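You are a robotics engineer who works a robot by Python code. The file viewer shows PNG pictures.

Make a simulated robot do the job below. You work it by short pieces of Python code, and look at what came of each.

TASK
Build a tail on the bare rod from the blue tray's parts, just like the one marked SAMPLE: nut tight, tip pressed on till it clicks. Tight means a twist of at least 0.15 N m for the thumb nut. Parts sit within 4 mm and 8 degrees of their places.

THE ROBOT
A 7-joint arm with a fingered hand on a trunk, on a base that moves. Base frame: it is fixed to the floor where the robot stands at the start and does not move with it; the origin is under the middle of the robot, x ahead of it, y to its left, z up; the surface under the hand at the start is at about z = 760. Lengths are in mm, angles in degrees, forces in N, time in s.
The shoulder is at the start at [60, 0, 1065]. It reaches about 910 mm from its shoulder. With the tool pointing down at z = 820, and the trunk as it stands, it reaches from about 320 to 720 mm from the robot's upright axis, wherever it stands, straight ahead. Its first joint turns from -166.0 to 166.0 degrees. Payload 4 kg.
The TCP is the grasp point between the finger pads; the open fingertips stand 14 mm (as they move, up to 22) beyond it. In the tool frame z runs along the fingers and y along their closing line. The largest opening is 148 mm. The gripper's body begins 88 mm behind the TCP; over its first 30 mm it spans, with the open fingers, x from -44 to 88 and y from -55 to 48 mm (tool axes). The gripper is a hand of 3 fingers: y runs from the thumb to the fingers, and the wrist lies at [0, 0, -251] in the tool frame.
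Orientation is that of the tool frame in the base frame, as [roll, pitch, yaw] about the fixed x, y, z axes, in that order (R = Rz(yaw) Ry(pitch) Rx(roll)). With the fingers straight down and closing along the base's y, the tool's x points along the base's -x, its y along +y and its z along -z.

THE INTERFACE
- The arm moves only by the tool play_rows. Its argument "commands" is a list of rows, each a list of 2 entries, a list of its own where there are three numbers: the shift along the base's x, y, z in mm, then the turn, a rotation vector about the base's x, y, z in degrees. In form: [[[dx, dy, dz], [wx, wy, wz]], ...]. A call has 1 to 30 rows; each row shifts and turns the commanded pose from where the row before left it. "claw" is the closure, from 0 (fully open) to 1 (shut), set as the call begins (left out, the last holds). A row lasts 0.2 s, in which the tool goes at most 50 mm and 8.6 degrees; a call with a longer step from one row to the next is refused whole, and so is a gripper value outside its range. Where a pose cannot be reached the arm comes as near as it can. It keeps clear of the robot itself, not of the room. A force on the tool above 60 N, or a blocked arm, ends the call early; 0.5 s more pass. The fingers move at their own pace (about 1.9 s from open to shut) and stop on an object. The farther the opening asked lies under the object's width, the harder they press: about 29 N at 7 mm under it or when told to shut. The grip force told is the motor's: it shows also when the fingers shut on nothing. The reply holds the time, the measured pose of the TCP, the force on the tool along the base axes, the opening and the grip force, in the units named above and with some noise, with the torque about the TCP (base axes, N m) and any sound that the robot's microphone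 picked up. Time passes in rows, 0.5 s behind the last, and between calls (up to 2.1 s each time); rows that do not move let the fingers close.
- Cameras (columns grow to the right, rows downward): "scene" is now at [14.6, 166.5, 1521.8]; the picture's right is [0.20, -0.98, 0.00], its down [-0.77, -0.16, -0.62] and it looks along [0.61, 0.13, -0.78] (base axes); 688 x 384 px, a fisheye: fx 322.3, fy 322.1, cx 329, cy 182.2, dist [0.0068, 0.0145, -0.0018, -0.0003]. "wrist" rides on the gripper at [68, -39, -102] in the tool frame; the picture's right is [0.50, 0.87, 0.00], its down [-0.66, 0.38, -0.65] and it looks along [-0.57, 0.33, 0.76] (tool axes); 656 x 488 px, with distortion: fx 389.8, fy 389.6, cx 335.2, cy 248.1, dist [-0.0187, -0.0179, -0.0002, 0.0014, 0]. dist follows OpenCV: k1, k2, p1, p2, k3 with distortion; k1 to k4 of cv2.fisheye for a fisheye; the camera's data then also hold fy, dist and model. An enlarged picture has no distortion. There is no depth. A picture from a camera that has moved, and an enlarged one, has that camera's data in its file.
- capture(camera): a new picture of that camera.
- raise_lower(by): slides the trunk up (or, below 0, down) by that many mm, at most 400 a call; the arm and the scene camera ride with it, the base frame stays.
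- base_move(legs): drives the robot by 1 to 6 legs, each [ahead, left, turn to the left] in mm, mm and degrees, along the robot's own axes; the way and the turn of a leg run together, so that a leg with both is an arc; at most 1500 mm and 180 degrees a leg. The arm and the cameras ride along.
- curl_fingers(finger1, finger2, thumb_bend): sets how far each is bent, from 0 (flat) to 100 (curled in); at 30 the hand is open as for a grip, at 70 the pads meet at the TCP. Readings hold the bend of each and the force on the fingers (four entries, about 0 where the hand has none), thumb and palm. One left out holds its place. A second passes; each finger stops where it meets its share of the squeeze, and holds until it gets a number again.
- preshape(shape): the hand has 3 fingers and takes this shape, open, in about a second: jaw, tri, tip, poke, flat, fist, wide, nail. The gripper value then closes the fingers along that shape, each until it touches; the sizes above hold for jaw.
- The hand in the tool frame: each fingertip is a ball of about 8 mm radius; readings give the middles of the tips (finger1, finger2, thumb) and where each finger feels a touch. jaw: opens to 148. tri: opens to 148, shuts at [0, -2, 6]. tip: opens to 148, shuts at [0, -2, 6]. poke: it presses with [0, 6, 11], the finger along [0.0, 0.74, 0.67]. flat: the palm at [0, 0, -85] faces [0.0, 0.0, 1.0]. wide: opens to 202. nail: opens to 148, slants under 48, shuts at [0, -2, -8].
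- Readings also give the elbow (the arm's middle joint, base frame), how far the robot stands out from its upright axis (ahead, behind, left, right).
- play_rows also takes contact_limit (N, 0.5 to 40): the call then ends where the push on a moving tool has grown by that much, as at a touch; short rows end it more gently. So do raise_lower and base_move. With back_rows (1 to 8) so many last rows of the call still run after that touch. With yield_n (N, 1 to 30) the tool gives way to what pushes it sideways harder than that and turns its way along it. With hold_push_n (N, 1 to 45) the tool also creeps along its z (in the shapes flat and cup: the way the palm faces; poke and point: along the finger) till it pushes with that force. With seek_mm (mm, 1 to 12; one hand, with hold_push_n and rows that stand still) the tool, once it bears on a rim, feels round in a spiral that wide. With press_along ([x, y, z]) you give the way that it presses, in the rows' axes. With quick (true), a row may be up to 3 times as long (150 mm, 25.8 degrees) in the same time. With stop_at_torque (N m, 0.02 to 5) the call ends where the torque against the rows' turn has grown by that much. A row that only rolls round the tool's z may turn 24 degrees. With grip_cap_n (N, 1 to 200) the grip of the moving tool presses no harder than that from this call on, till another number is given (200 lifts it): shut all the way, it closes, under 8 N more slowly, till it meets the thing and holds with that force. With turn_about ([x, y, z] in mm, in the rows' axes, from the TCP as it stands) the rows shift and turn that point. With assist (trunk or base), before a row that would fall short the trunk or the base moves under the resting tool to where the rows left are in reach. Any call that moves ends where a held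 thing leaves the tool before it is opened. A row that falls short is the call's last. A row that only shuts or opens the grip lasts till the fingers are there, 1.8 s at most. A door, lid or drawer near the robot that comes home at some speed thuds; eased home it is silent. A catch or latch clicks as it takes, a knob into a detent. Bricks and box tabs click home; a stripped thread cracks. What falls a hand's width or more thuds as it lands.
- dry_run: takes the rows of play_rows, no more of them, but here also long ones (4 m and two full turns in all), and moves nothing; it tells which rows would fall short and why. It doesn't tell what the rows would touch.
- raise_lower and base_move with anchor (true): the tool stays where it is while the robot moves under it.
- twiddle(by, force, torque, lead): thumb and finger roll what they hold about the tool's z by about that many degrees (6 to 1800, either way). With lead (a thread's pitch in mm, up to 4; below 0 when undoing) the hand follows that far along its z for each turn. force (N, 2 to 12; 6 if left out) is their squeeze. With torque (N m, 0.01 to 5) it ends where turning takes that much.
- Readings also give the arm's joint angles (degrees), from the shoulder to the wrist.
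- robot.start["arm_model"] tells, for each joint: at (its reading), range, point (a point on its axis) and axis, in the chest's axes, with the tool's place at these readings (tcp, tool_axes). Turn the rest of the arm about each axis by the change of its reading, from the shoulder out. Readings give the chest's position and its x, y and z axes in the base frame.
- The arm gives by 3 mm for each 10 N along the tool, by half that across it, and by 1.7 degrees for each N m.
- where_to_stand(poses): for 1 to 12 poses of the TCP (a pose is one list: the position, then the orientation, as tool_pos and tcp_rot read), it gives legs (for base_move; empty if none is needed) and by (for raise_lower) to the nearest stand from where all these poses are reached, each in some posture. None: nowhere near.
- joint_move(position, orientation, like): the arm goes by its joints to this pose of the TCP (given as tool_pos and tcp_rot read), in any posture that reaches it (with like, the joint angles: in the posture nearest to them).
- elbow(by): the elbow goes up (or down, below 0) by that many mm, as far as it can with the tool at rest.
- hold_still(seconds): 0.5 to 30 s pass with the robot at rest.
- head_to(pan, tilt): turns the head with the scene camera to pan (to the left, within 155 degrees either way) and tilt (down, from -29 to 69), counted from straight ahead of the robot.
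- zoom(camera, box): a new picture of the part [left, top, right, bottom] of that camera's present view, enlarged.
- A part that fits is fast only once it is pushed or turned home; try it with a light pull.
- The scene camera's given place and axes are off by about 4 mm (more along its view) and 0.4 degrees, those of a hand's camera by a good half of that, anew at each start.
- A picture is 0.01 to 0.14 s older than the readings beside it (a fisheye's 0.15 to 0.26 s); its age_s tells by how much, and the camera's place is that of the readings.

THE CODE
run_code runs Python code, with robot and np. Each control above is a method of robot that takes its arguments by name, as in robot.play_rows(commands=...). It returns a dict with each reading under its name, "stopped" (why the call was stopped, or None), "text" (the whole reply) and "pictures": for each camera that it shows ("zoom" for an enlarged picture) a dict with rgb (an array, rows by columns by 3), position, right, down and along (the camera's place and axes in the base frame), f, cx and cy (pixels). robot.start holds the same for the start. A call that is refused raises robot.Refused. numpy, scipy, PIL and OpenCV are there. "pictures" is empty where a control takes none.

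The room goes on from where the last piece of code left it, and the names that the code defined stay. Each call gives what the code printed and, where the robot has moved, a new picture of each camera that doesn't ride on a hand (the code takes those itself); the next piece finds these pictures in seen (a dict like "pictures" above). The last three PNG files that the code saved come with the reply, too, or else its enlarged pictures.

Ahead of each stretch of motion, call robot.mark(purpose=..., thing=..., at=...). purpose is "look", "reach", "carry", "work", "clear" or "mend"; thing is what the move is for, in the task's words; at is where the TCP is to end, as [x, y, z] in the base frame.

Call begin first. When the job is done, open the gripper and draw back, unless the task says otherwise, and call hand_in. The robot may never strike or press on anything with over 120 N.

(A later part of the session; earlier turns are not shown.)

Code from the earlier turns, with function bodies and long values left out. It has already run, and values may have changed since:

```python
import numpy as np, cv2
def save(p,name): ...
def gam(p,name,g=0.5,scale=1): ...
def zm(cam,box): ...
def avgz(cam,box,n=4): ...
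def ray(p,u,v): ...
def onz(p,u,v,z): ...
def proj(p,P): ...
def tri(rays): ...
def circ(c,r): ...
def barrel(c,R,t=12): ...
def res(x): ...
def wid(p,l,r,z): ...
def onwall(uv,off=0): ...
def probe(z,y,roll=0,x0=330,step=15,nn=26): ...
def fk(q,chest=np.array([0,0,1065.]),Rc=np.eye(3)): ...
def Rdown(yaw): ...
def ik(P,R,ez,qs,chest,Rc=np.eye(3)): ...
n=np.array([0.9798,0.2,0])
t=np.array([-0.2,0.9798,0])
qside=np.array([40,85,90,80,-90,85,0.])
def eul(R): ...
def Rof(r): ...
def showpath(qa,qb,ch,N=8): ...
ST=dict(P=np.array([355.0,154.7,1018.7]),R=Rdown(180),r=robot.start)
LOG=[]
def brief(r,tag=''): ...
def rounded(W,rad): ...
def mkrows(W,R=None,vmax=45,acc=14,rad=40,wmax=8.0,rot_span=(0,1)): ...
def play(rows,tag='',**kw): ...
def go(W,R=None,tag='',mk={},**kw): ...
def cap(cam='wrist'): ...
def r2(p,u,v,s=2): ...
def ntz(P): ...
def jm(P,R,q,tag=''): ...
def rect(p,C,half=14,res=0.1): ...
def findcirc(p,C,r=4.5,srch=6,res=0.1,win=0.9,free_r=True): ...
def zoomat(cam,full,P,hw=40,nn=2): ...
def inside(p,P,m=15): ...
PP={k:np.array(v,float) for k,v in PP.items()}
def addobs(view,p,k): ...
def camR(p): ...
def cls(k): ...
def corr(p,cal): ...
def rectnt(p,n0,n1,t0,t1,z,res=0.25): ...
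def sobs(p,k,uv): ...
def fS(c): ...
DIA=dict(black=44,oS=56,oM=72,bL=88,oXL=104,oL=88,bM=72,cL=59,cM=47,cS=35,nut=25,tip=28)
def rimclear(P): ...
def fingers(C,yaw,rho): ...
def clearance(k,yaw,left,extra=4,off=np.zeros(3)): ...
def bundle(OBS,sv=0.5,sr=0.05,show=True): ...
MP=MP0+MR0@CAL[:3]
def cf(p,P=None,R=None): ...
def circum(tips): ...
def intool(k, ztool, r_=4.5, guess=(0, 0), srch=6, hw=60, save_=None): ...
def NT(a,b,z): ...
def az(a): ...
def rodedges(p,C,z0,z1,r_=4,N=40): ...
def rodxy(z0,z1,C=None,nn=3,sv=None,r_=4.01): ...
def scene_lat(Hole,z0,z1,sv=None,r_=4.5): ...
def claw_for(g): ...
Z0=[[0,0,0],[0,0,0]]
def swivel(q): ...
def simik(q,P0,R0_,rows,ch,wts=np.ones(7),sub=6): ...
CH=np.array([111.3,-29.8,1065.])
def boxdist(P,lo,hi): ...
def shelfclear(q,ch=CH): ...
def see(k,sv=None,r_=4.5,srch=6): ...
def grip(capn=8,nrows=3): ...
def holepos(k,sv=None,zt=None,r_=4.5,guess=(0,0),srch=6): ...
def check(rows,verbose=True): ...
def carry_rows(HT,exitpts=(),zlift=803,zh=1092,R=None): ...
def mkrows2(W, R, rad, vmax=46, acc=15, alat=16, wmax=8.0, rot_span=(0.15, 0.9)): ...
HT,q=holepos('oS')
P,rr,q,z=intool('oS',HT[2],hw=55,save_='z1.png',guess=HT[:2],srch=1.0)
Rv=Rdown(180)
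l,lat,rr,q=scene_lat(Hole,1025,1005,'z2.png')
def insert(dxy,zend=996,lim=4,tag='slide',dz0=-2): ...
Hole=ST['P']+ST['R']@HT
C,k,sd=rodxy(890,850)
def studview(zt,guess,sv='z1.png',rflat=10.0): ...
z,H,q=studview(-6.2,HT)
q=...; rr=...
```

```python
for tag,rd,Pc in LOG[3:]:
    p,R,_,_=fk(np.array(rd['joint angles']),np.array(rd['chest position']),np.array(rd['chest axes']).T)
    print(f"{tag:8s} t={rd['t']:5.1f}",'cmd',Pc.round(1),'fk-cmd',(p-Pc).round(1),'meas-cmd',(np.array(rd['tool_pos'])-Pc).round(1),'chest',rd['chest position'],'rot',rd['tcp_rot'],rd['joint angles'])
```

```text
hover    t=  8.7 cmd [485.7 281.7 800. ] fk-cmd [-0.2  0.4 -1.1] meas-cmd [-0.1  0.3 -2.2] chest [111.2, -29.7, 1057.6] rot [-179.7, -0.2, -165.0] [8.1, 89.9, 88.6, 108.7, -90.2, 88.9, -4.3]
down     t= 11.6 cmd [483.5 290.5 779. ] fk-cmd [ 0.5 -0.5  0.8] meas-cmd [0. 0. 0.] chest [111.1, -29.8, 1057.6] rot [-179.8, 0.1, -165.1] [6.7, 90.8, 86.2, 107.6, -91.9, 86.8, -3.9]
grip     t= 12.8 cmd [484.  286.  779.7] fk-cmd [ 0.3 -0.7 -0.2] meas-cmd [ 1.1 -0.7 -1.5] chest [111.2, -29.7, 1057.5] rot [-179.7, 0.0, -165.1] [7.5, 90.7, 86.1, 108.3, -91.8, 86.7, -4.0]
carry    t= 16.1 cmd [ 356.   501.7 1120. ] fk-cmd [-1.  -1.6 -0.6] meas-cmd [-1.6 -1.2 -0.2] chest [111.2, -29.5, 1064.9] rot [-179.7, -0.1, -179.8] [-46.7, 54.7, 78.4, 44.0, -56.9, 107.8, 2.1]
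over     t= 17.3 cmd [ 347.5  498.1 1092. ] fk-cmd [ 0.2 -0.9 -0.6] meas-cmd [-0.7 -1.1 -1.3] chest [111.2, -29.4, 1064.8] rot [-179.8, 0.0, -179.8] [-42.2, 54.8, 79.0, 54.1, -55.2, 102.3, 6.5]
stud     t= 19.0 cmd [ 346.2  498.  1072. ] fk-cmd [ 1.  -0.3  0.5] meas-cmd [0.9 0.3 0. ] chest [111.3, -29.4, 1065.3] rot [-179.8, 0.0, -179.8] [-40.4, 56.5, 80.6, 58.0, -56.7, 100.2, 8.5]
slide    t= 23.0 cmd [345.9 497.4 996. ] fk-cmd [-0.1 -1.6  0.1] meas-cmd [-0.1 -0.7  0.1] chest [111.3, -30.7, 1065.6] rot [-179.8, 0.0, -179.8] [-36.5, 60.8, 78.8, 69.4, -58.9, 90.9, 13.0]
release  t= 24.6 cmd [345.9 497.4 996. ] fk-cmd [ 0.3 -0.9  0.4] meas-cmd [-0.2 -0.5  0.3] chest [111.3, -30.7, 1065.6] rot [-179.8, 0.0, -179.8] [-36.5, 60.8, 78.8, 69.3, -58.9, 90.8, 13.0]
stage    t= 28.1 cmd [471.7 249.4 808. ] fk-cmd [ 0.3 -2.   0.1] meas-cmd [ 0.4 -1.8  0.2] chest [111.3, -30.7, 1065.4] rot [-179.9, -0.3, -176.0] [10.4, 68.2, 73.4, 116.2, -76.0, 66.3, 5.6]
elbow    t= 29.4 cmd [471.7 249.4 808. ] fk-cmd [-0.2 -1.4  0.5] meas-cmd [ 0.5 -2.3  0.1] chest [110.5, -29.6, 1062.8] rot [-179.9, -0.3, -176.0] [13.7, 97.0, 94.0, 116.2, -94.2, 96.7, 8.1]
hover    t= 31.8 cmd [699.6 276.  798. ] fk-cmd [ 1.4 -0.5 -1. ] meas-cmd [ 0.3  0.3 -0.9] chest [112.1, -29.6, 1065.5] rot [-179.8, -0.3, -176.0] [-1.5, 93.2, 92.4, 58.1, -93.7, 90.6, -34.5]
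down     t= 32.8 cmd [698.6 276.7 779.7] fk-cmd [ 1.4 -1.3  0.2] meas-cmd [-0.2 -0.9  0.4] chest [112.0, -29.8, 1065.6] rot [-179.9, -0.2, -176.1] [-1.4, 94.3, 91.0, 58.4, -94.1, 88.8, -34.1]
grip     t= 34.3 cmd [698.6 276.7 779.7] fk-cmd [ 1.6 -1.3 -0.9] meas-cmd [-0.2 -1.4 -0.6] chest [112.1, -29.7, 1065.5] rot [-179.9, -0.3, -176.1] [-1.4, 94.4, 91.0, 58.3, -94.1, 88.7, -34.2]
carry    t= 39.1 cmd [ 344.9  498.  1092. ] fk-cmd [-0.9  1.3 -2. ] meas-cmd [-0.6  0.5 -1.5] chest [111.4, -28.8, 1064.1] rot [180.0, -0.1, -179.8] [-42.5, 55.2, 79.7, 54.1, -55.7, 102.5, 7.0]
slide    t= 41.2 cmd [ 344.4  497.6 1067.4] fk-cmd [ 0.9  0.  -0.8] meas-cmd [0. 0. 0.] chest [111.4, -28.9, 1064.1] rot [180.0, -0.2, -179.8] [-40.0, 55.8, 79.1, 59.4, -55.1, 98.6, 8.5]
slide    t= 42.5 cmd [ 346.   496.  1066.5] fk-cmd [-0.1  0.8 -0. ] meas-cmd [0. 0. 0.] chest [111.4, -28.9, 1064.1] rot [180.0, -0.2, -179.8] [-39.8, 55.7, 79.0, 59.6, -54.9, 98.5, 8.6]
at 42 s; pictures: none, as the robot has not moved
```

```python
ST['P']=np.array([344.55,496.95,1066.5])
robot.mark(purpose='mend',thing='small orange disc',at=[343.5,497.3,1068.5])
r=play([[[-1.1,0.35,2.0],[0,0,0]]],'ease')
z,H,q=studview(-6.1,HT); print(H,q)
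for zt in (-5,-4,-3):
    Pt,rr,q=findcirc(z,Rv@np.array([H[0],H[1],zt]),r=2.0,srch=2,res=0.05,win=0.4); print(Rv.T@Pt,rr,q,(Rv.T@Pt-H))
Hole=ST['P']+ST['R']@H
C,k,sd=rodxy(940,900); print('rod',C,k,sd,'rod-hole',(C-Hole)[:2])
l,lat,rr,q=scene_lat(Hole,1025,1005,'z2.png'); print('scene lateral',l,'wrist gives',(C-Hole)@lat,rr,q)
```

```text
ease t 43.2 pos [343.9, 497.0, 1068.3] cmd [343.4, 497.3, 1068.5] rot [180.0, -0.2, -179.8] F [-0.2, 0.1, 0.9] gap 50.0 grip 7.3 elb n,t,z 394 102 1248 chest z 1064.1   
[-1.93465944  1.88239247 -5.76890714] 0.039861121579020775
[-2.85772916  1.29036544 -5.        ] 2.0067323820791905 0.014513819580162846 [-0.92306972 -0.59202704  0.76890714]
[-3.57986029  1.69391763 -4.        ] 2.0248450370425757 0.011071886314567791 [-1.64520085 -0.18847484  1.76890714]
[-4.25985539  0.26059716 -3.        ] 1.845381701344416 0.14569540218988086 [-2.32519595 -1.62179531  2.76890714]
rod [ 346.92427313  499.04197596 1070.6       ] 40 0.028 rod-hole [ 1.53961369 -0.14041652]
scene lateral -0.684675175796584 wrist gives -1.3883485743985273 4.4 0.030219851444521773
at 43 s; pictures: scene, z1.png, z2.png
```

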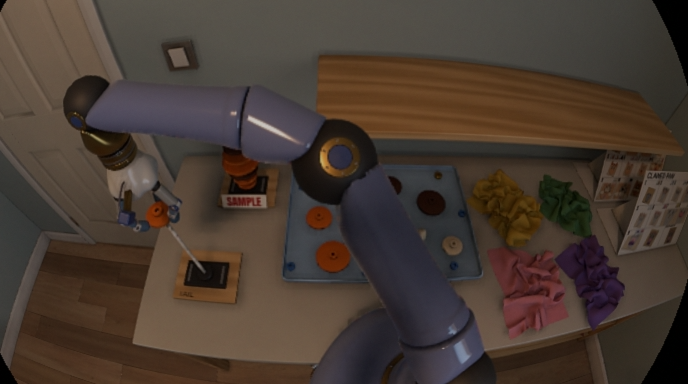

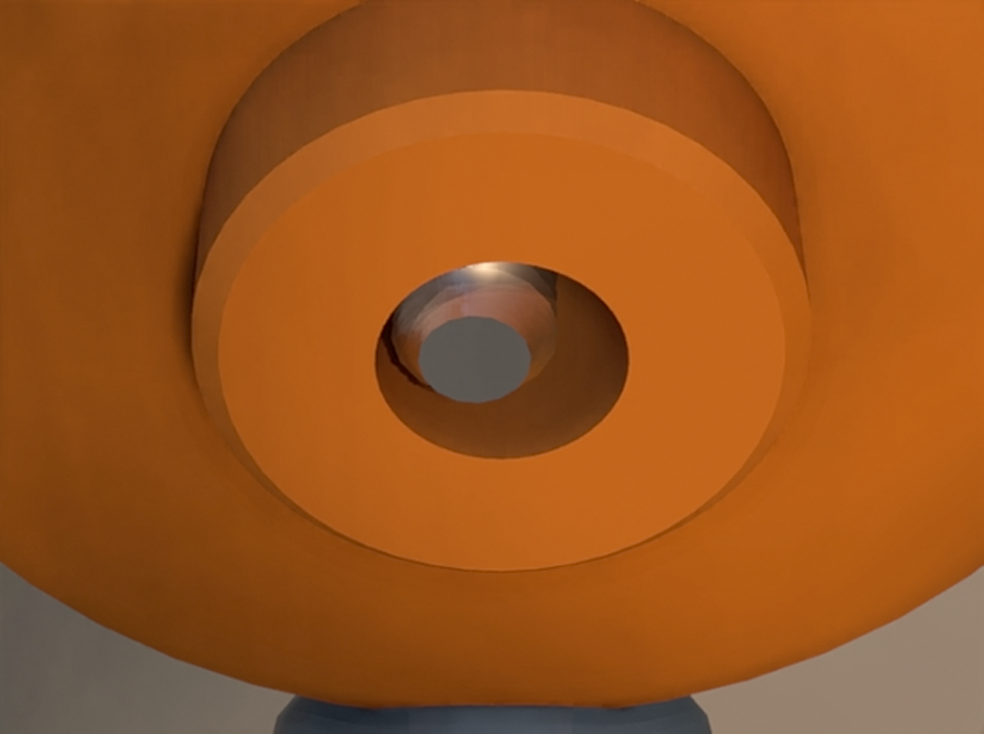

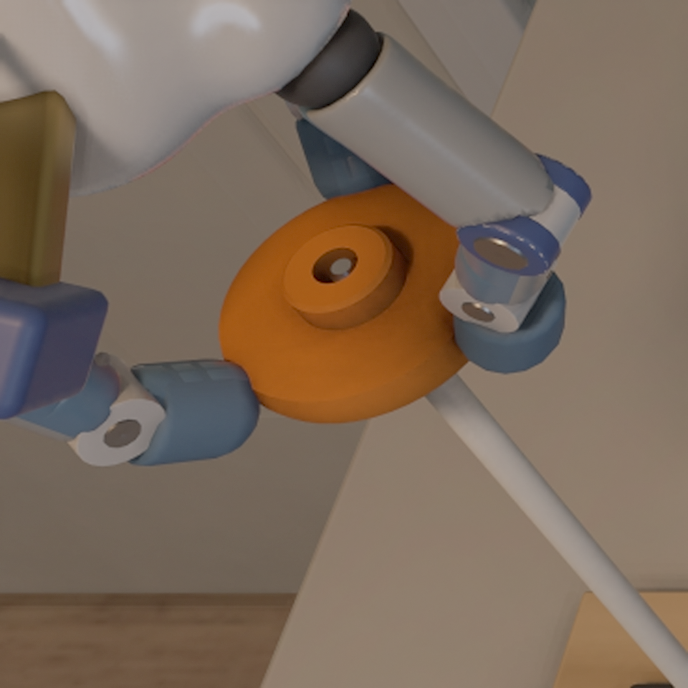

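```python
rows=[[[1.05,-0.35,0],[0,0,0]]]+[[[0,0,-1],[0,0,0]]]*5+[[[0,0,-2.5],[0,0,0]]]+[[[0,0,-4.9],[0,0,0]]]*13
robot.mark(purpose='carry',thing='small orange disc',at=[344.5,497,997])
r=play(rows,'slide',contact_limit=3); print(r['finger forces'])
gam(cap(),'z1.png',0.7)
```

```text
slide t 47.7 pos [345.5, 495.7, 996.7] cmd [344.5, 497.0, 997.3] rot [180.0, -0.2, -179.8] F [-1.0, 0.3, -0.6] gap 49.6 grip 7.8 elb n,t,z 414 92 1228 chest z 1064.0   
[7.1, 7.3, 0.1, 0.1, 6.5, 0.0]
at 48 s; pictures: scene, z1.png
```

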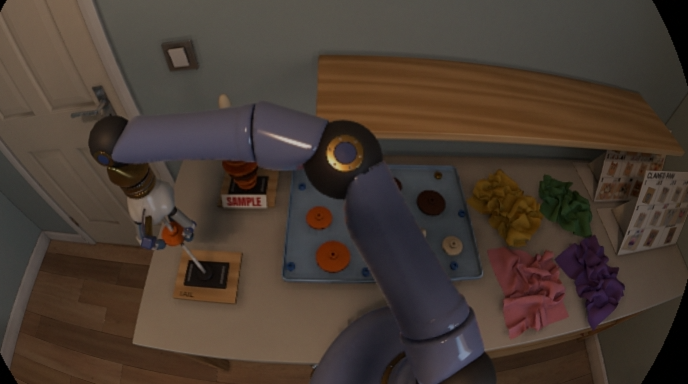

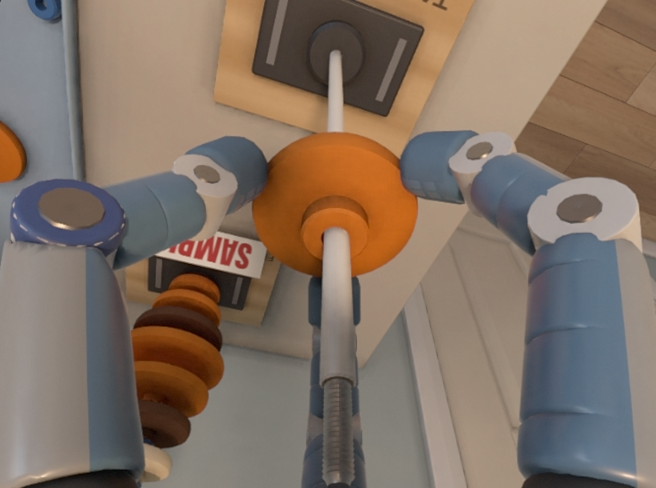

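```python
ROD=np.array([346.5,499.2,1070.6])
def release(k,name,gap=None):
    robot.mark(purpose='clear',thing=name,at=[float(ST['P'][0]),float(ST['P'][1]),1100])
    r=play([Z0],'release',claw=claw_for(gap or DIA[k]+7)); return r
def fetch_rows(k,yaw,zend=780.3,off=np.zeros(3)):
    T=PP[k]+off; a,b=T@n,T@t; P=ST['P']
    W=[[P[0],P[1],1112],NT(452,325,1108),NT(min(a,490),b+(325-b)*0.22,905),[T[0],T[1],835],[T[0],T[1],zend]]
    return mkrows2(W,Rdown(yaw),[22,70,90,28],rot_span=(0.25,0.85))
r=release('oS','small orange disc'); gam(cap(),'z1.png',0.7)
rows=fetch_rows('sp_d',182,zend=783); c,ok=check(rows); assert ok and c>4
robot.mark(purpose='reach',thing='blue spacer',at=[*PP['sp_d'][:2].round(),779])
r=play(rows,'fetch',claw=claw_for(32)); print(r['joint angles'],r['fingertips'])
H,q=holepos('sp_d',zt=783-774.8); gam(cap(),'z2.png',0.7)
```

```text
release t 48.8 pos [345.8, 495.5, 997.0] cmd [344.5, 497.0, 997.3] rot [180.0, -0.2, -179.8] F [0.1, -0.6, 0.1] gap 63.2 grip 0.0 elb n,t,z 414 92 1228 chest z 1064.0   SOUND ['thud']
  rows 20 min shelf clearance 73.0 | every row is in reach
fetch t 53.3 pos [468.2, 68.9, 782.1] cmd [468.7, 71.0, 783.0] rot [180.0, -0.1, -178.1] F [0.5, -0.3, 0.1] gap 33.0 grip 0.0 elb n,t,z 378 -306 1172 chest z 1064.6   
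[42.8, 69.2, 73.0, 136.0, -86.7, 63.5, -2.5] [[21.2, 11.6, 6.1], [-20.8, 11.7, 6.1], [0.1, -23.2, 5.8]]
  hole in tool [-0.43  1.44  8.2 ] r 4.499 q 0.026 by size [-0.44  1.45  8.23]
at 53 s; pictures: scene, z1.png, z2.png
```

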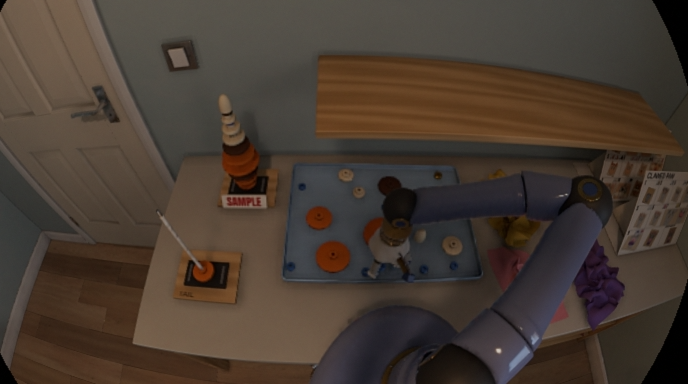

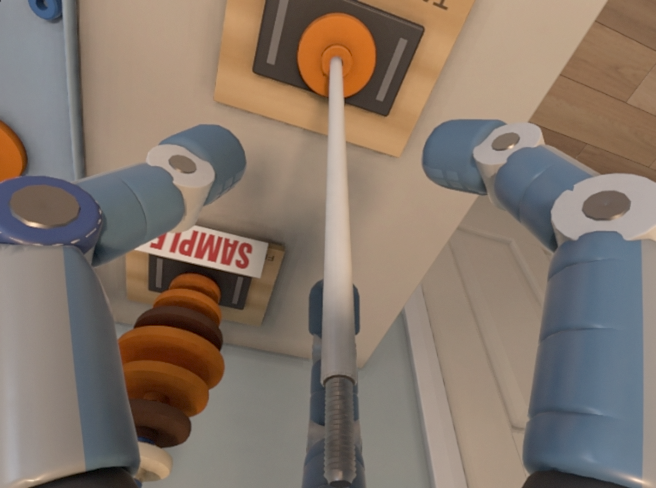

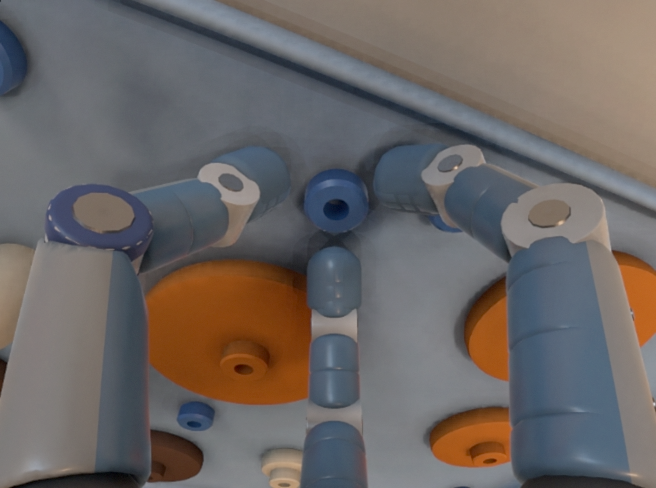

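```python
r=play([[[0,0,-2.4],[0,0,0]],[[0,0,-1.4],[0,0,0]]],'down')
r=grip(7,2)
HT,q=holepos('sp_d',zt=4.4,sv='z1.png')
```

```text
down t 54.0 pos [468.1, 69.2, 779.0] cmd [468.7, 71.0, 779.2] rot [180.0, -0.1, -178.2] F [-0.8, 0.5, 2.3] gap 33.2 grip 0.1 elb n,t,z 377 -302 1172 chest z 1064.6   
grip t 55.6 pos [468.3, 69.2, 778.7] cmd [468.7, 71.0, 779.2] rot [179.9, -0.1, -178.2] F [-0.3, 0.1, 0.7] gap 18.1 grip 7.2 elb n,t,z 377 -302 1172 chest z 1064.5   
  ff [7.0, 5.5, 0.0, 0.0, 6.2, 0.0] meanF [-0.11, -0.32, 1.9] touch [[9.7, 6.0, 5.6], [-8.3, 6.4, 4.6], [1.5, -10.0, 5.5]]
  hole in tool [-1.15  1.73  4.4 ] r 4.51 q 0.026 by size [-1.01  1.65  4.17]
at 56 s; pictures: scene, z1.png
```

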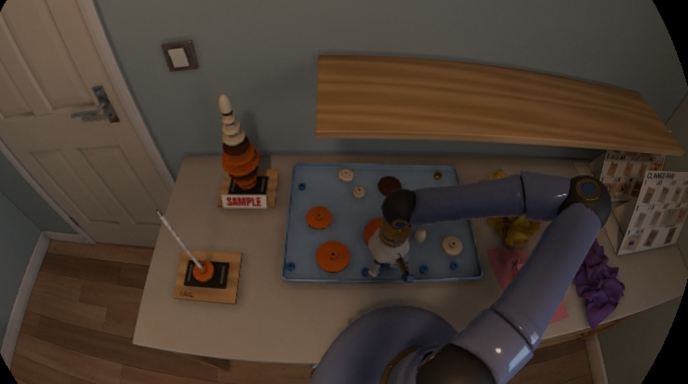

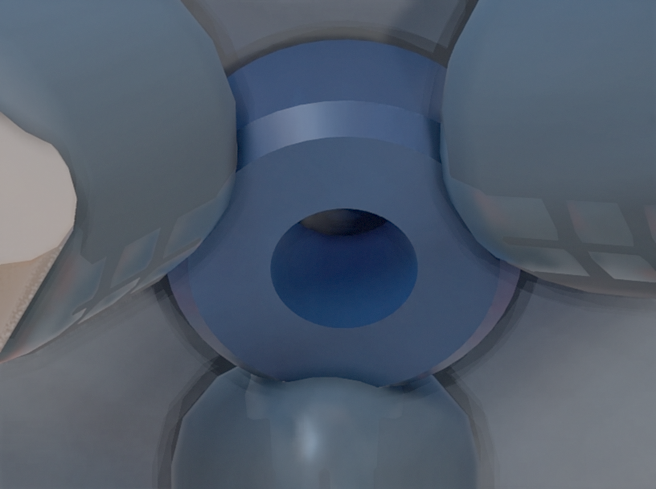

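```python
rows=carry_rows(HT); c,ok=check(rows); assert ok and c>4
robot.mark(purpose='carry',thing='blue spacer',at=[345.5,497.5,996])
r=play(rows,'carry'); print(r['joint angles'],swivel(r['joint angles']),r['finger forces'])
HT,q=holepos('sp_d',zt=4.2); gam(cap(),'z1.png',0.7)
Hole=ST['P']+ST['R']@HT
C,k,sd=rodxy(1030,990,sv='z2.png'); print('rod',C,k,sd,'rod-hole',(C-Hole)[:2])
l,lat,rr,q=scene_lat(Hole,1040,1020,'z3.png'); print('scene lateral',l,'wrist gives',(C-Hole)@lat,rr,q)
```

```text
rows 17 min shelf clearance 79.6 | every row is in reach
carry t 59.5 pos [345.7, 497.7, 1091.3] cmd [345.5, 497.5, 1092.0] rot [179.8, -0.1, -179.7] F [0.2, -0.3, 0.3] gap 18.2 grip 7.2 elb n,t,z 377 111 1258 chest z 1064.2   
[-42.4, 53.9, 77.1, 54.1, -53.3, 101.4, 5.9] 61.69493101727429 [6.6, 5.0, 0.1, 0.1, 5.3, 0.0]
  hole in tool [-1.11  2.1   4.2 ] r 4.525 q 0.029 by size [-0.75  1.88  3.63]
rod [ 346.58416834  498.7497968  1070.6       ] 40 0.015 rod-hole [ 0.34708364 -0.68420522]
scene lateral 0.5013153099351527 wrist gives -0.651797893341954 4.42 0.030471285135599047
at 59 s; pictures: scene, z1.png, z2.png, z3.png
```

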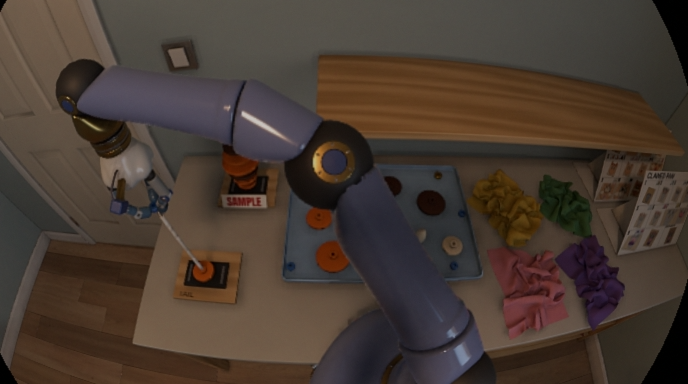

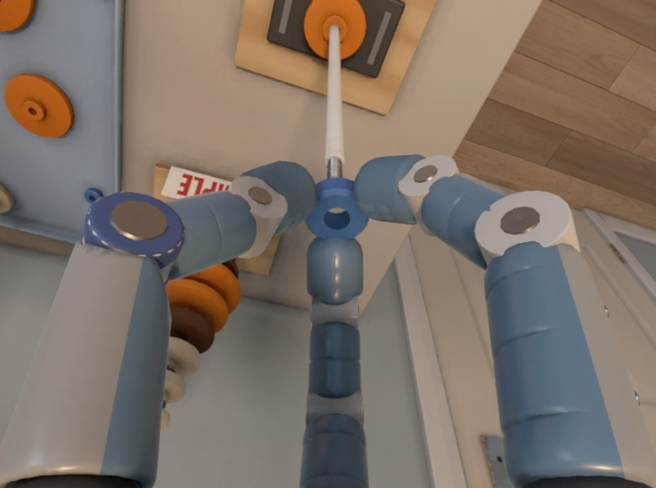

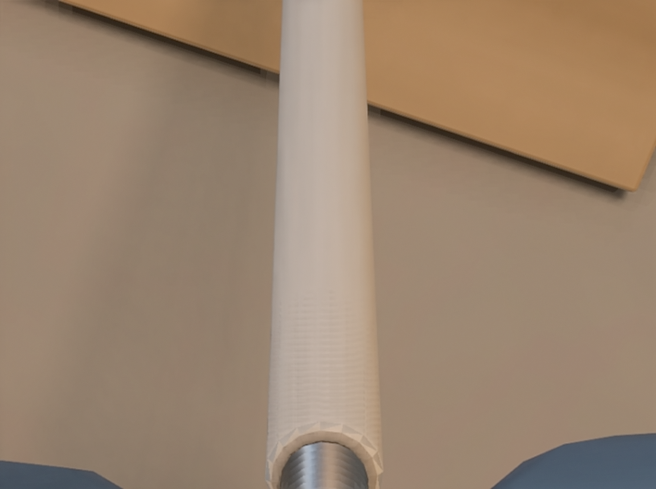

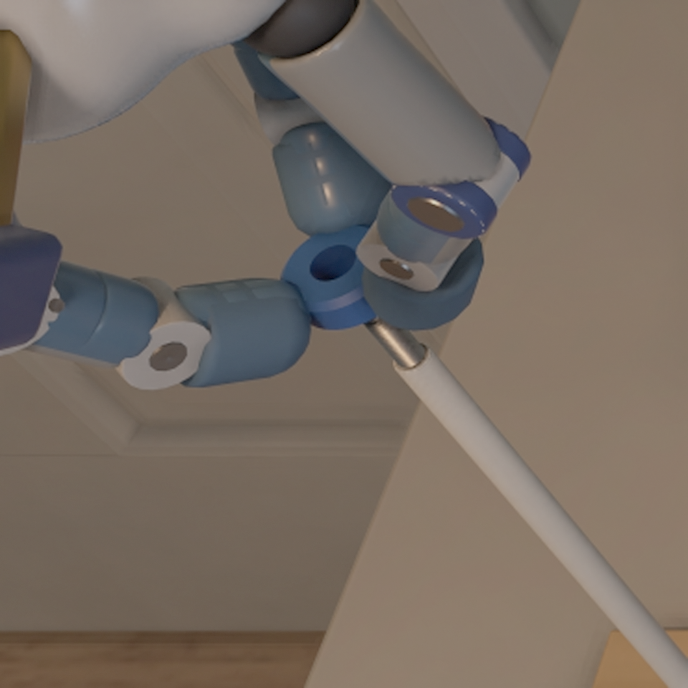

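```python
def ontostud(dxy,zend=1069.5):
    z=ST['P'][2]; rem=z-3-zend; k=int(np.ceil(rem/4.2))
    rows=[[[float(dxy[0]),float(dxy[1]),-3],[0,0,0]]]+[[[0,0,-rem/k],[0,0,0]]]*k
    r=play(rows,'stud',contact_limit=3); return r
r=ontostud([-0.3,-0.6])
Hole=ST['P']+ST['R']@HT
C,k,sd=rodxy(1025,985); print('rod',C,k,sd,'rod-hole',(C-Hole)[:2])
full=cf(cap(),np.zeros(3),Rv); z=cf(zoomat('wrist',full,Rv@HT,55,3),np.zeros(3),Rv); gam(z,'z1.png',0.7,1.5)
for zt in (-2.5,-1.5):
    Pt,rr,q=findcirc(z,Rv@np.array([HT[0],HT[1],zt]),r=2.0,srch=2,res=0.05,win=0.4); print(Rv.T@Pt,rr,q,(Pt-Rv@HT))
```

```text
stud t 61.1 pos [345.2, 496.7, 1068.0] cmd [345.2, 496.9, 1069.5] rot [179.8, -0.1, -179.8] F [0.4, 0.4, -0.4] gap 18.2 grip 7.1 elb n,t,z 389 105 1253 chest z 1064.2   
rod [ 346.77953925  498.91416318 1070.6       ] 40 0.023 rod-hole [0.84245455 0.08016116]
[-1.31032397  1.90333964 -2.5       ] 2.027999344813271 0.012713281629243234 [0.56443674 0.01874175 6.13032144]
[-1.99489169  2.3021005  -1.5       ] 2.048485714515181 0.012227902595238316 [1.24900447 0.41750261 5.13032144]
at 61 s; pictures: scene, z1.png
```

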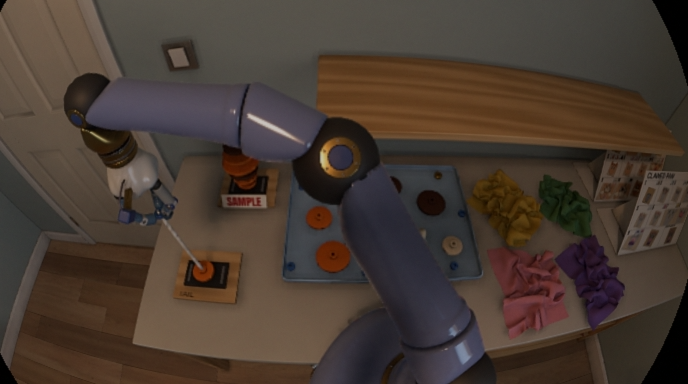

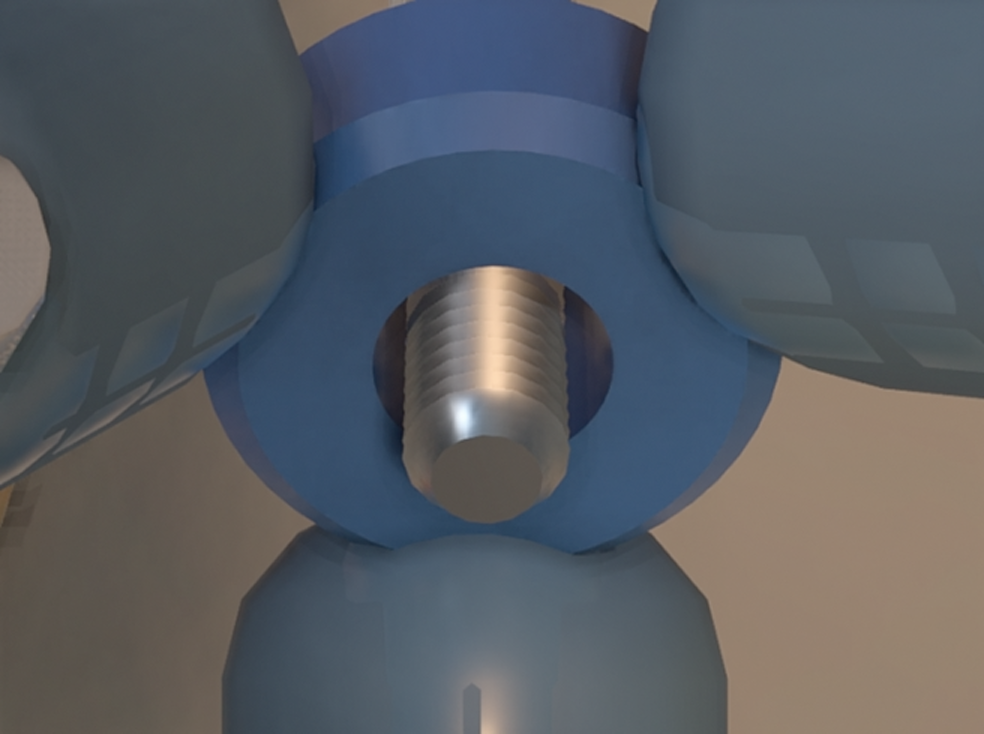

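```python
def slide(dxy,zend=997,lim=3):
    z=ST['P'][2]; rows=[[[float(dxy[0]),float(dxy[1]),-1.2],[0,0,0]]]+[[[0,0,-1.2],[0,0,0]]]*4+[[[0,0,-2.5],[0,0,0]]]; rem=z-8.5-zend
    k=int(np.ceil(rem/4.95)); rows+=[[[0,0,-rem/k],[0,0,0]]]*k
    P0=ST['P'].copy(); r=play(rows,'slide',contact_limit=lim); print('  ff',r['finger forces'])
    if r['stopped']: ST['P'][:2]=P0[:2]+np.array(dxy)[:2]
    return r
r=slide([0.65,0.05]); gam(cap(),'z1.png',0.7)
```

```text
slide t 62.8 pos [347.4, 496.7, 1065.8] cmd [347.4, 496.7, 1065.8] rot [179.8, -0.1, -179.7] F [0.1, 0.7, 1.5] gap 20.0 grip 7.1 elb n,t,z 390 103 1252 chest z 1064.2 STOP: stopped in row 6: the force on the tool changed by as much as was asked; the commanded pose now lies on the row's line, as far along as the tool got 
  ff [7.4, 5.7, 0.0, 0.0, 5.9, 0.0]
at 63 s; pictures: scene, z1.png
```

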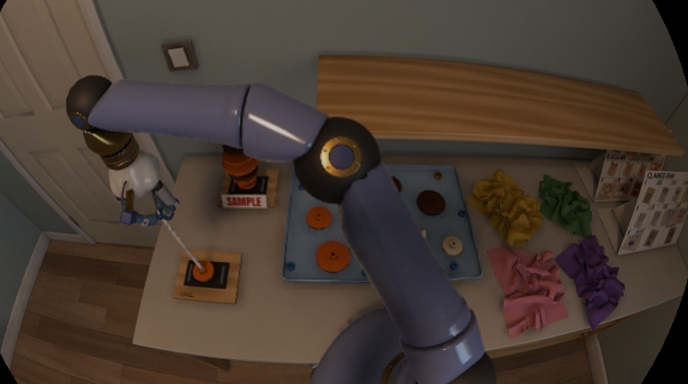

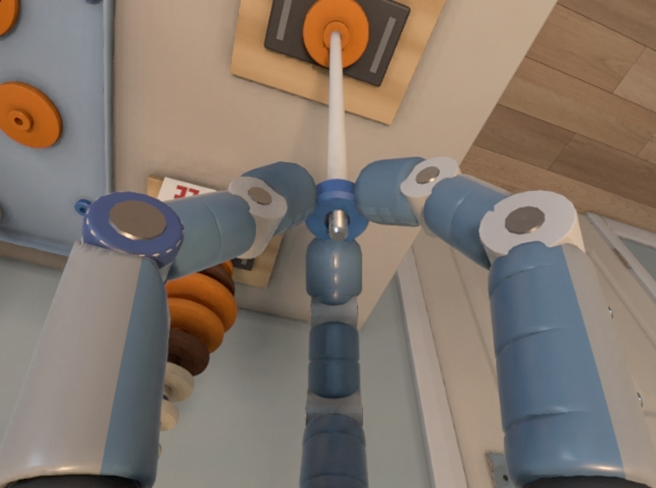

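```python
Hole=ST['P']+ST['R']@HT
C,k,sd=rodxy(1020,980); print('rod',C,k,sd,'rod-hole',(C-Hole)[:2])
full=cf(cap(),np.zeros(3),Rv); z=cf(zoomat('wrist',full,Rv@HT,55,3),np.zeros(3),Rv); gam(z,'z1.png',0.7,1.5)
for zt in (-5.5,-4.5):
    Pt,rr,q=findcirc(z,Rv@np.array([HT[0],HT[1],zt]),r=2.0,srch=2,res=0.05,win=0.4); print(Rv.T@Pt,rr,q,(Pt-Rv@HT))
for tag,rd,Pc in LOG[-3:]:
    p,R,_,_=fk(np.array(rd['joint angles']),np.array(rd['chest position']),np.array(rd['chest axes']).T); print(tag,p.round(1),rd['joint angles'],rd['chest position'])
```

```text
rod [ 346.71805567  499.34063537 1070.6       ] 40 0.028 rod-hole [0.13097097 0.45663335]
[-0.58578868  2.31970136 -5.5       ] 2.027570121657498 0.025146397260546127 [-0.16009854  0.43510347  9.13032144]
[-1.27879811  2.73974047 -4.5       ] 2.050057438243547 0.02191973524538371 [0.53291088 0.85514258 8.13032144]
carry [ 346.9  498.2 1091.2] [-42.4, 53.9, 77.1, 54.1, -53.3, 101.4, 5.9] [111.4, -28.9, 1064.2]
stud [ 345.9  497.8 1068. ] [-40.4, 54.5, 76.6, 59.1, -52.9, 97.7, 7.6] [111.5, -28.8, 1064.2]
slide [ 347.   497.  1064.9] [-40.0, 54.6, 76.5, 59.7, -52.8, 97.2, 7.6] [111.4, -29.0, 1064.2]
at 63 s; pictures: z1.png
```

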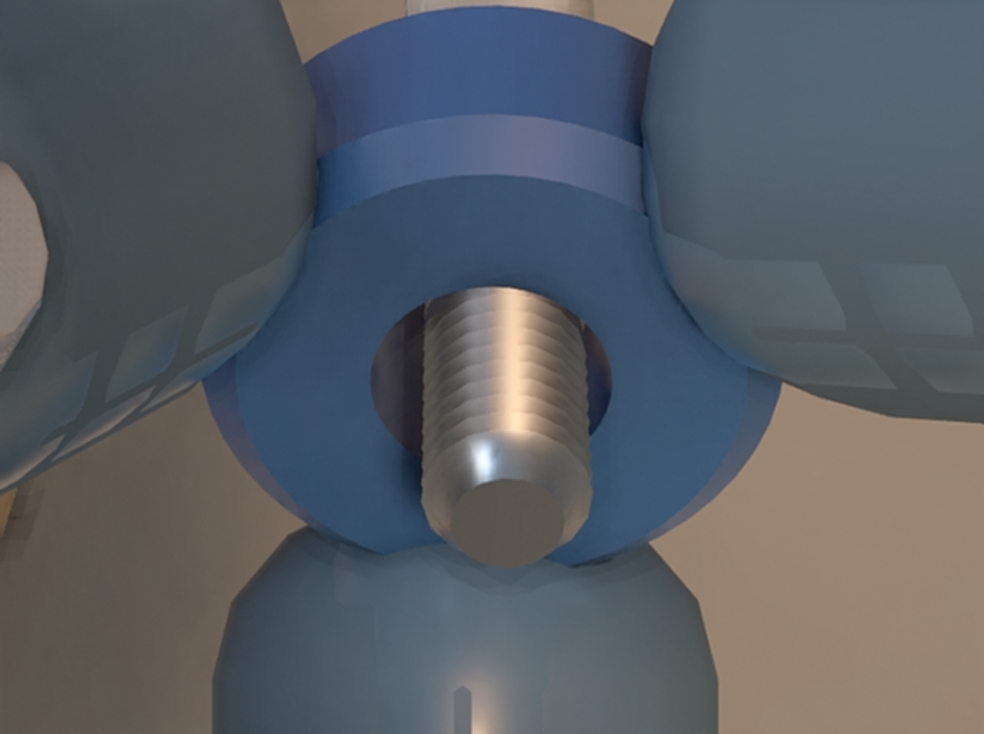

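```python
r=play([Z0]*2,'seek',hold_push_n=3,seek_mm=1.5,grip_cap_n=10); print(r['text'])
gam(cap(),'z1.png',0.7)
```

```text
seek t 75.1 pos [347.0, 496.1, 1018.7] cmd [347.0, 496.1, 1018.7] rot [179.8, -0.1, -179.7] F [0.4, -0.1, 0.3] gap 18.1 grip 9.7 elb n,t,z 403 93 1247 chest z 1064.2   
t: 75.1
tool_pos: [347.0, 496.1, 1018.7]
tcp_rot: [179.8, -0.1, -179.7]
ft_force: [0.4, -0.1, 0.3]
mean force: [-0.13, 0.03, 0.18]
wrist_torque: [0.0, -0.02, -0.04]
finger_gap: 18.1
gripper_force: 9.7
shape: jaw
bend: [66.0, 66.0, 66.0]
finger forces: [10.0, 7.7, 0.1, 0.0, 7.3, 0.1]
fingertips: [[13.3, 7.8, 5.1], [-13.7, 9.3, 5.2], [0.6, -15.2, 5.3]]
touch: [[9.9, 6.2, 5.2], [-9.3, 6.7, 5.0], [0.2, -9.2, 4.0]]
joint angles: [-37.8, 56.0, 74.2, 67.0, -52.8, 90.5, 9.9]
elbow: [376.6, 171.3, 1247.4]
joints allow a turn about the tool's z of: [180.0, -190.0]
the tool went since the first touch: [-1.1, -0.1, -46.3]
trunk travel left (down, up): [-500.0, 90.0]
robot x, y, heading: [110.4, -28.5, -0.2]
stands out: [342.0, 327.0, 575.0, 293.0]
chest position: [111.5, -28.9, 1064.2]
chest axes: [[1.0, 0.0, 0.0], [0.0, 1.0, -0.0002], [0.0, 0.0002, 1.0]]
head pan, tilt: [11.7, 51.7]
at 75 s; pictures: scene, z1.png
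```

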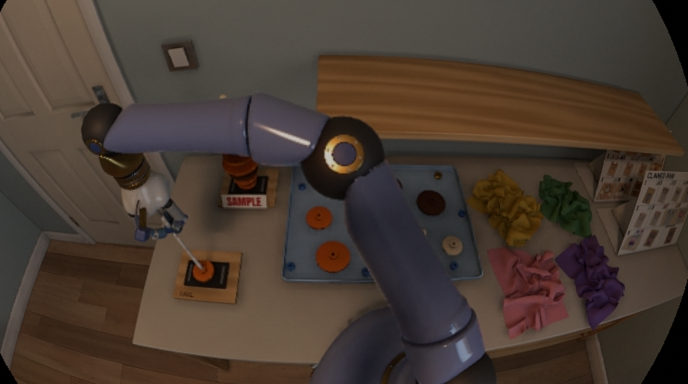

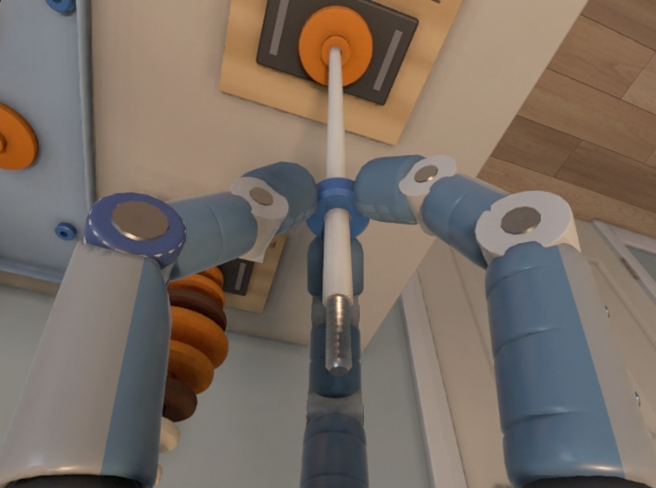

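```python
Hole=ST['P']+ST['R']@HT
C,k,sd=rodxy(975,935); print('rod below',C,k,sd,'rod-hole',(C-Hole)[:2])
full=cf(cap(),np.zeros(3),Rv); z=cf(zoomat('wrist',full,Rv@HT,55,3),np.zeros(3),Rv); gam(z,'z1.png',0.7,1.5)
for r_,zt in ((9.5,3.6),(11,5.1),(11,13.6)):
    P,rr,q=findcirc(z,Rv@np.array([HT[0],HT[1],zt]),r_,1.0,win=0.5); print(r_,Rv.T@P,rr,q)
C,k,sd=rodxy(1025,1042); print('rod above',C,k,sd,'rod-hole',(C-Hole)[:2])
r=play([[[0,0,-4.3],[0,0,0]]]*5,'slide',contact_limit=4)
```

```text
rod below [ 348.63233972  498.33646978 1070.6       ] 39 0.042 rod-hole [0.88645249 0.35187188]
9.5 [0.14870823 2.92440974 3.6       ] 9.452769652183793 0.25739157124406553
11 [-0.63306995  2.0368842   5.1       ] 11.022400719754431 0.07493896255303056
11 [-1.09593438  2.57682909 13.6       ] 10.66120345257968 0.27126888060425003
Traceback (most recent call last):
  File "code62", line 7, in <module>
    C,k,sd=rodxy(1025,1042); print('rod above',C,k,sd,'rod-hole',(C-Hole)[:2])
           ~~~~~^^^^^^^^^^^
  File "code38", line 10, in rodxy
    o,lat,D=rodedges(p,C,z0,z1,N=40); w=o[:,2]-o[:,1]; m=(o[:,2]+o[:,1])/2; ok=np.abs(w-np.median(w))<0.2
                                        ~^^^^^
IndexError: too many indices for array: array is 1-dimensional, but 2 were indexed
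at 75 s; pictures: z1.png
```

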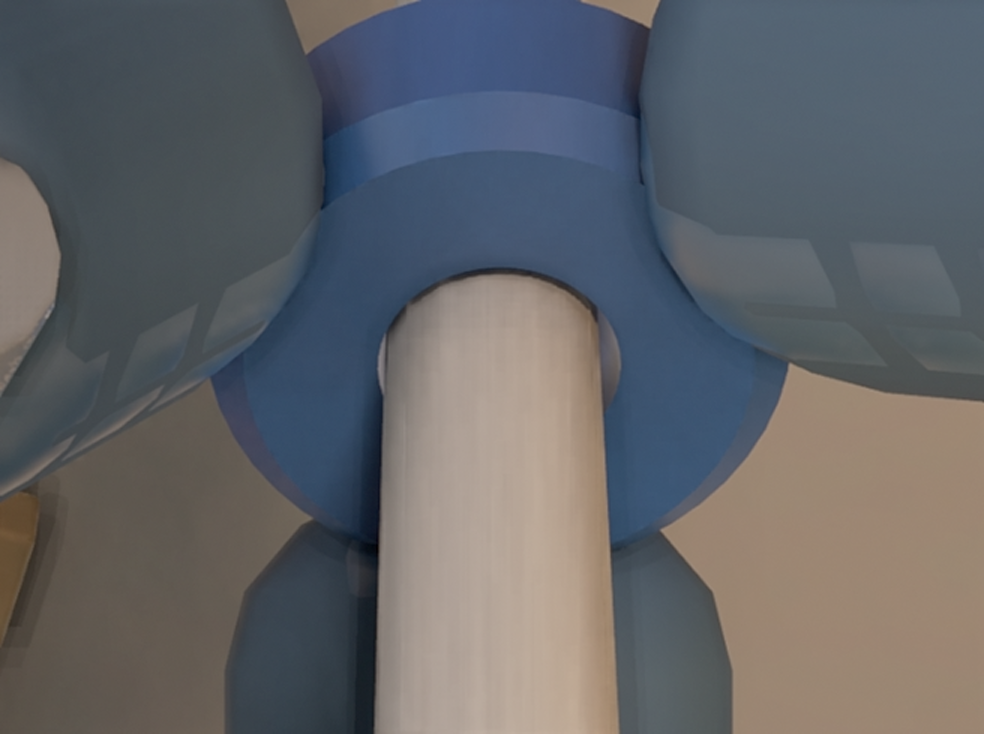

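```python
r=play([[[0,0,-4.3],[0,0,0]]]*5,'slide',contact_limit=4)
ROD=np.array([346.1,498.7,1070.6])
def handpts(p,R,gap):
    rho=gap/2+8; out=[]
    for a in (30,150,270):
        u=np.array([np.cos(np.radians(a)),np.sin(np.radians(a)),0])
        for rr_,zz,rad in ((rho,6,11),(rho+14,-10,12),(rho+26,-35,15),(45,-80,18)): out.append((p+R@(u*rr_+[0,0,zz]),rad))
    out.append((p+R@np.array([68,-39,-102]),26)); out.append((p+R@np.array([0,0,-125]),50)); return out
def rodclear(p,R,gap,rr_=4):
    return min(np.linalg.norm(np.r_[(c-ROD)[:2],max(c[2]-ROD[2],0)])-rad-rr_ for c,rad in handpts(p,R,gap))
def jpath(qa,qb,gap,N=24,show=False):
    cs=[];cr=[];zs=[];tl=[]
    for s_ in np.linspace(0,1,N+1):
        q=qa+(qb-qa)*s_; p,R,pts,_=fk(q,CH); cs.append(shelfclear(q)); cr.append(rodclear(p,R,gap)); zs.append(min(c[2]-rad for c,rad in handpts(p,R,gap))); tl.append(np.degrees(np.arccos(-R[2,2])))
        if show and round(s_*N)%3==0: print('  ',ntz(p).round(),round(tl[-1],1),round(cs[-1]),round(cr[-1]),round(zs[-1]))
    return round(min(cs)),round(min(cr)),round(min(zs)),round(max(tl))
qa=simik(r['joint angles'],None,None,[[[0,0,111],[0,0,0]]],CH,sub=20)[-1]; print(qa.round())
for st,yaw in ((NT(515,150,812),188),(NT(505,0,812),200),(NT(505,-70,830),200)):
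    qb,e=ik(st,Rdown(yaw),1005,qside,CH); print(qb.round(),jpath(qa,qb,82,show=True))
```

```text
slide t 76.6 pos [344.9, 495.7, 999.1] cmd [347.0, 496.1, 997.2] rot [179.8, -0.1, -179.8] F [-0.2, -0.9, 0.0] gap 17.4 grip 10.5 elb n,t,z 406 93 1238 chest z 1064.2   
[-44.  52.  75.  51. -51. 103.   4.]
   [ 437.  416. 1109.] 0.2 213 42 1092
   [ 476.  378. 1043.] 6.2 166 -6 1023
   [503. 336. 985.] 10.8 117 11 963
   [520. 294. 935.] 13.6 71 56 913
   [528. 254. 893.] 14.6 37 97 870
   [529. 219. 860.] 13.5 25 134 836
   [526. 190. 835.] 10.7 28 164 812
   [520. 168. 819.] 6.1 42 189 798
code63:15: RuntimeWarning: invalid value encountered in arccos
  q=qa+(qb-qa)*s_; p,R,pts,_=fk(q,CH); cs.append(shelfclear(q)); cr.append(rodclear(p,R,gap)); zs.append(min(c[2]-rad for c,rad in handpts(p,R,gap))); tl.append(np.degrees(np.arccos(-R[2,2])))
   [515. 150. 812.] nan 49 209 795
[ 13. 101.  97. 116. -97. 101.   3.] (24, -10, 795, 15)
   [ 437.  416. 1109.] 0.2 213 42 1092
   [ 494.  357. 1038.] 7.2 157 -9 1018
   [533. 290. 976.] 12.7 93 65 954
   [553. 223. 924.] 16.0 36 137 899
   [558. 160. 882.] 17.1 -4 201 854
   [552. 105. 850.] 15.9 -17 256 822
   [538.  60. 827.] 12.6 1 301 801
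   [522.  26. 815.] 7.2 26 338 792
   [505.   0. 812.] 0.0 56 371 795
[ 40. 101.  95. 129. -95. 101. -22.] (-17, -9, 792, 17)
   [ 437.  416. 1109.] 0.2 213 42 1092
   [ 501.  349. 1039.] 7.4 153 0 1019
   [543. 273. 980.] 12.9 85 86 956
   [565. 195. 930.] 16.3 26 167 903
   [569. 123. 891.] 17.3 -19 240 862
   [561.  60. 862.] 16.1 -35 304 833
   [545.   7. 842.] 12.6 -20 358 815
   [525. -36. 832.] 7.2 8 402 809
   [505. -70. 830.] 0.0 51 440 813
[ 52. 101.  99. 130. -93. 104. -32.] (-35, -9, 809, 17)
at 77 s; pictures: scene
```

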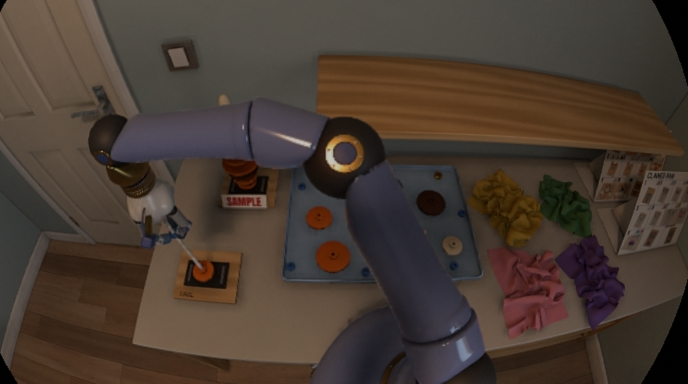

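```python
def depart_rows(yaw=None):
    P=ST['P']; return mkrows2([[P[0],P[1],1112],NT(432,350,1108),NT(425,300,1075)],None if yaw is None else Rdown(yaw),[22,30])
def plan_stage(rows,S,yaw,gap,ez=995):
    qa=simik(ST['r']['joint angles'],None,None,rows,np.array(ST['r']['chest position']),sub=4)[-1]
    qb,e=ik(S,Rdown(yaw),ez,qside,CH); res=jpath(qa,qb,gap); print('  joint path: shelf, rod, lowest, tilt',res); return qb,res
def jpath(qa,qb,gap,N=24):
    cs=[];cr=[];zs=[];tl=[]
    for s_ in np.linspace(0,1,N+1):
        q=qa+(qb-qa)*s_; p,R,pts,_=fk(q,CH); cs.append(shelfclear(q)); cr.append(rodclear(p,R,gap,STACKR)); zs.append(min(c[2]-rad for c,rad in handpts(p,R,gap))); tl.append(np.degrees(np.arccos(min(1,-R[2,2]))))
    return round(min(cs)),round(min(cr)),round(min(zs)),round(max(tl))
STACKR=4
S=NT(505,145,815)
r=release('sp_d','blue spacer',gap=34); gam(cap(),'z1.png',0.7)
rows=depart_rows(); qb,res=plan_stage(rows,S,188,82); assert res[0]>20 and res[1]>20 and res[2]>792
robot.mark(purpose='reach',thing='middle orange disc',at=[*PP['oM'][:2].round(),779])
r=play(rows,'depart',claw=claw_for(82))
r=jm(S,Rdown(188),qb,'stage'); print(swivel(r['joint angles']))
rows=mkrows2([NT(545,138,802),np.r_[PP['oM'][:2],800],np.r_[PP['oM'][:2],780]],None,[20,12],vmax=32,acc=11); c,ok=check(rows)
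```

```text
release t 77.8 pos [344.7, 496.0, 999.3] cmd [347.0, 496.1, 997.2] rot [179.8, -0.1, -179.7] F [0.2, 0.5, -0.1] gap 35.2 grip 0.2 elb n,t,z 406 93 1238 chest z 1064.2   SOUND ['thud']
  joint path: shelf, rod, lowest, tilt (43, 85, 798, 8)
depart t 80.1 pos [354.3, 378.3, 1076.2] cmd [356.4, 378.9, 1075.0] rot [180.0, 0.2, -179.7] F [-0.8, 1.2, 0.1] gap 82.6 grip 0.0 elb n,t,z 393 -21 1310 chest z 1064.2   
stage t 82.3 pos [466.3, 243.5, 814.5] cmd [465.8, 243.1, 815.0] rot [179.8, 0.2, -171.9] F [0.8, 0.2, 0.5] gap 82.7 grip 0.1 elb n,t,z 476 -181 1025 chest z 1063.8   
  q [14.5, 97.6, 95.0, 118.4, -94.5, 97.8, 5.1]
99.08685354392337
  rows 8 min shelf clearance 15.7 | every row is in reach
at 82 s; pictures: scene, z1.png
```

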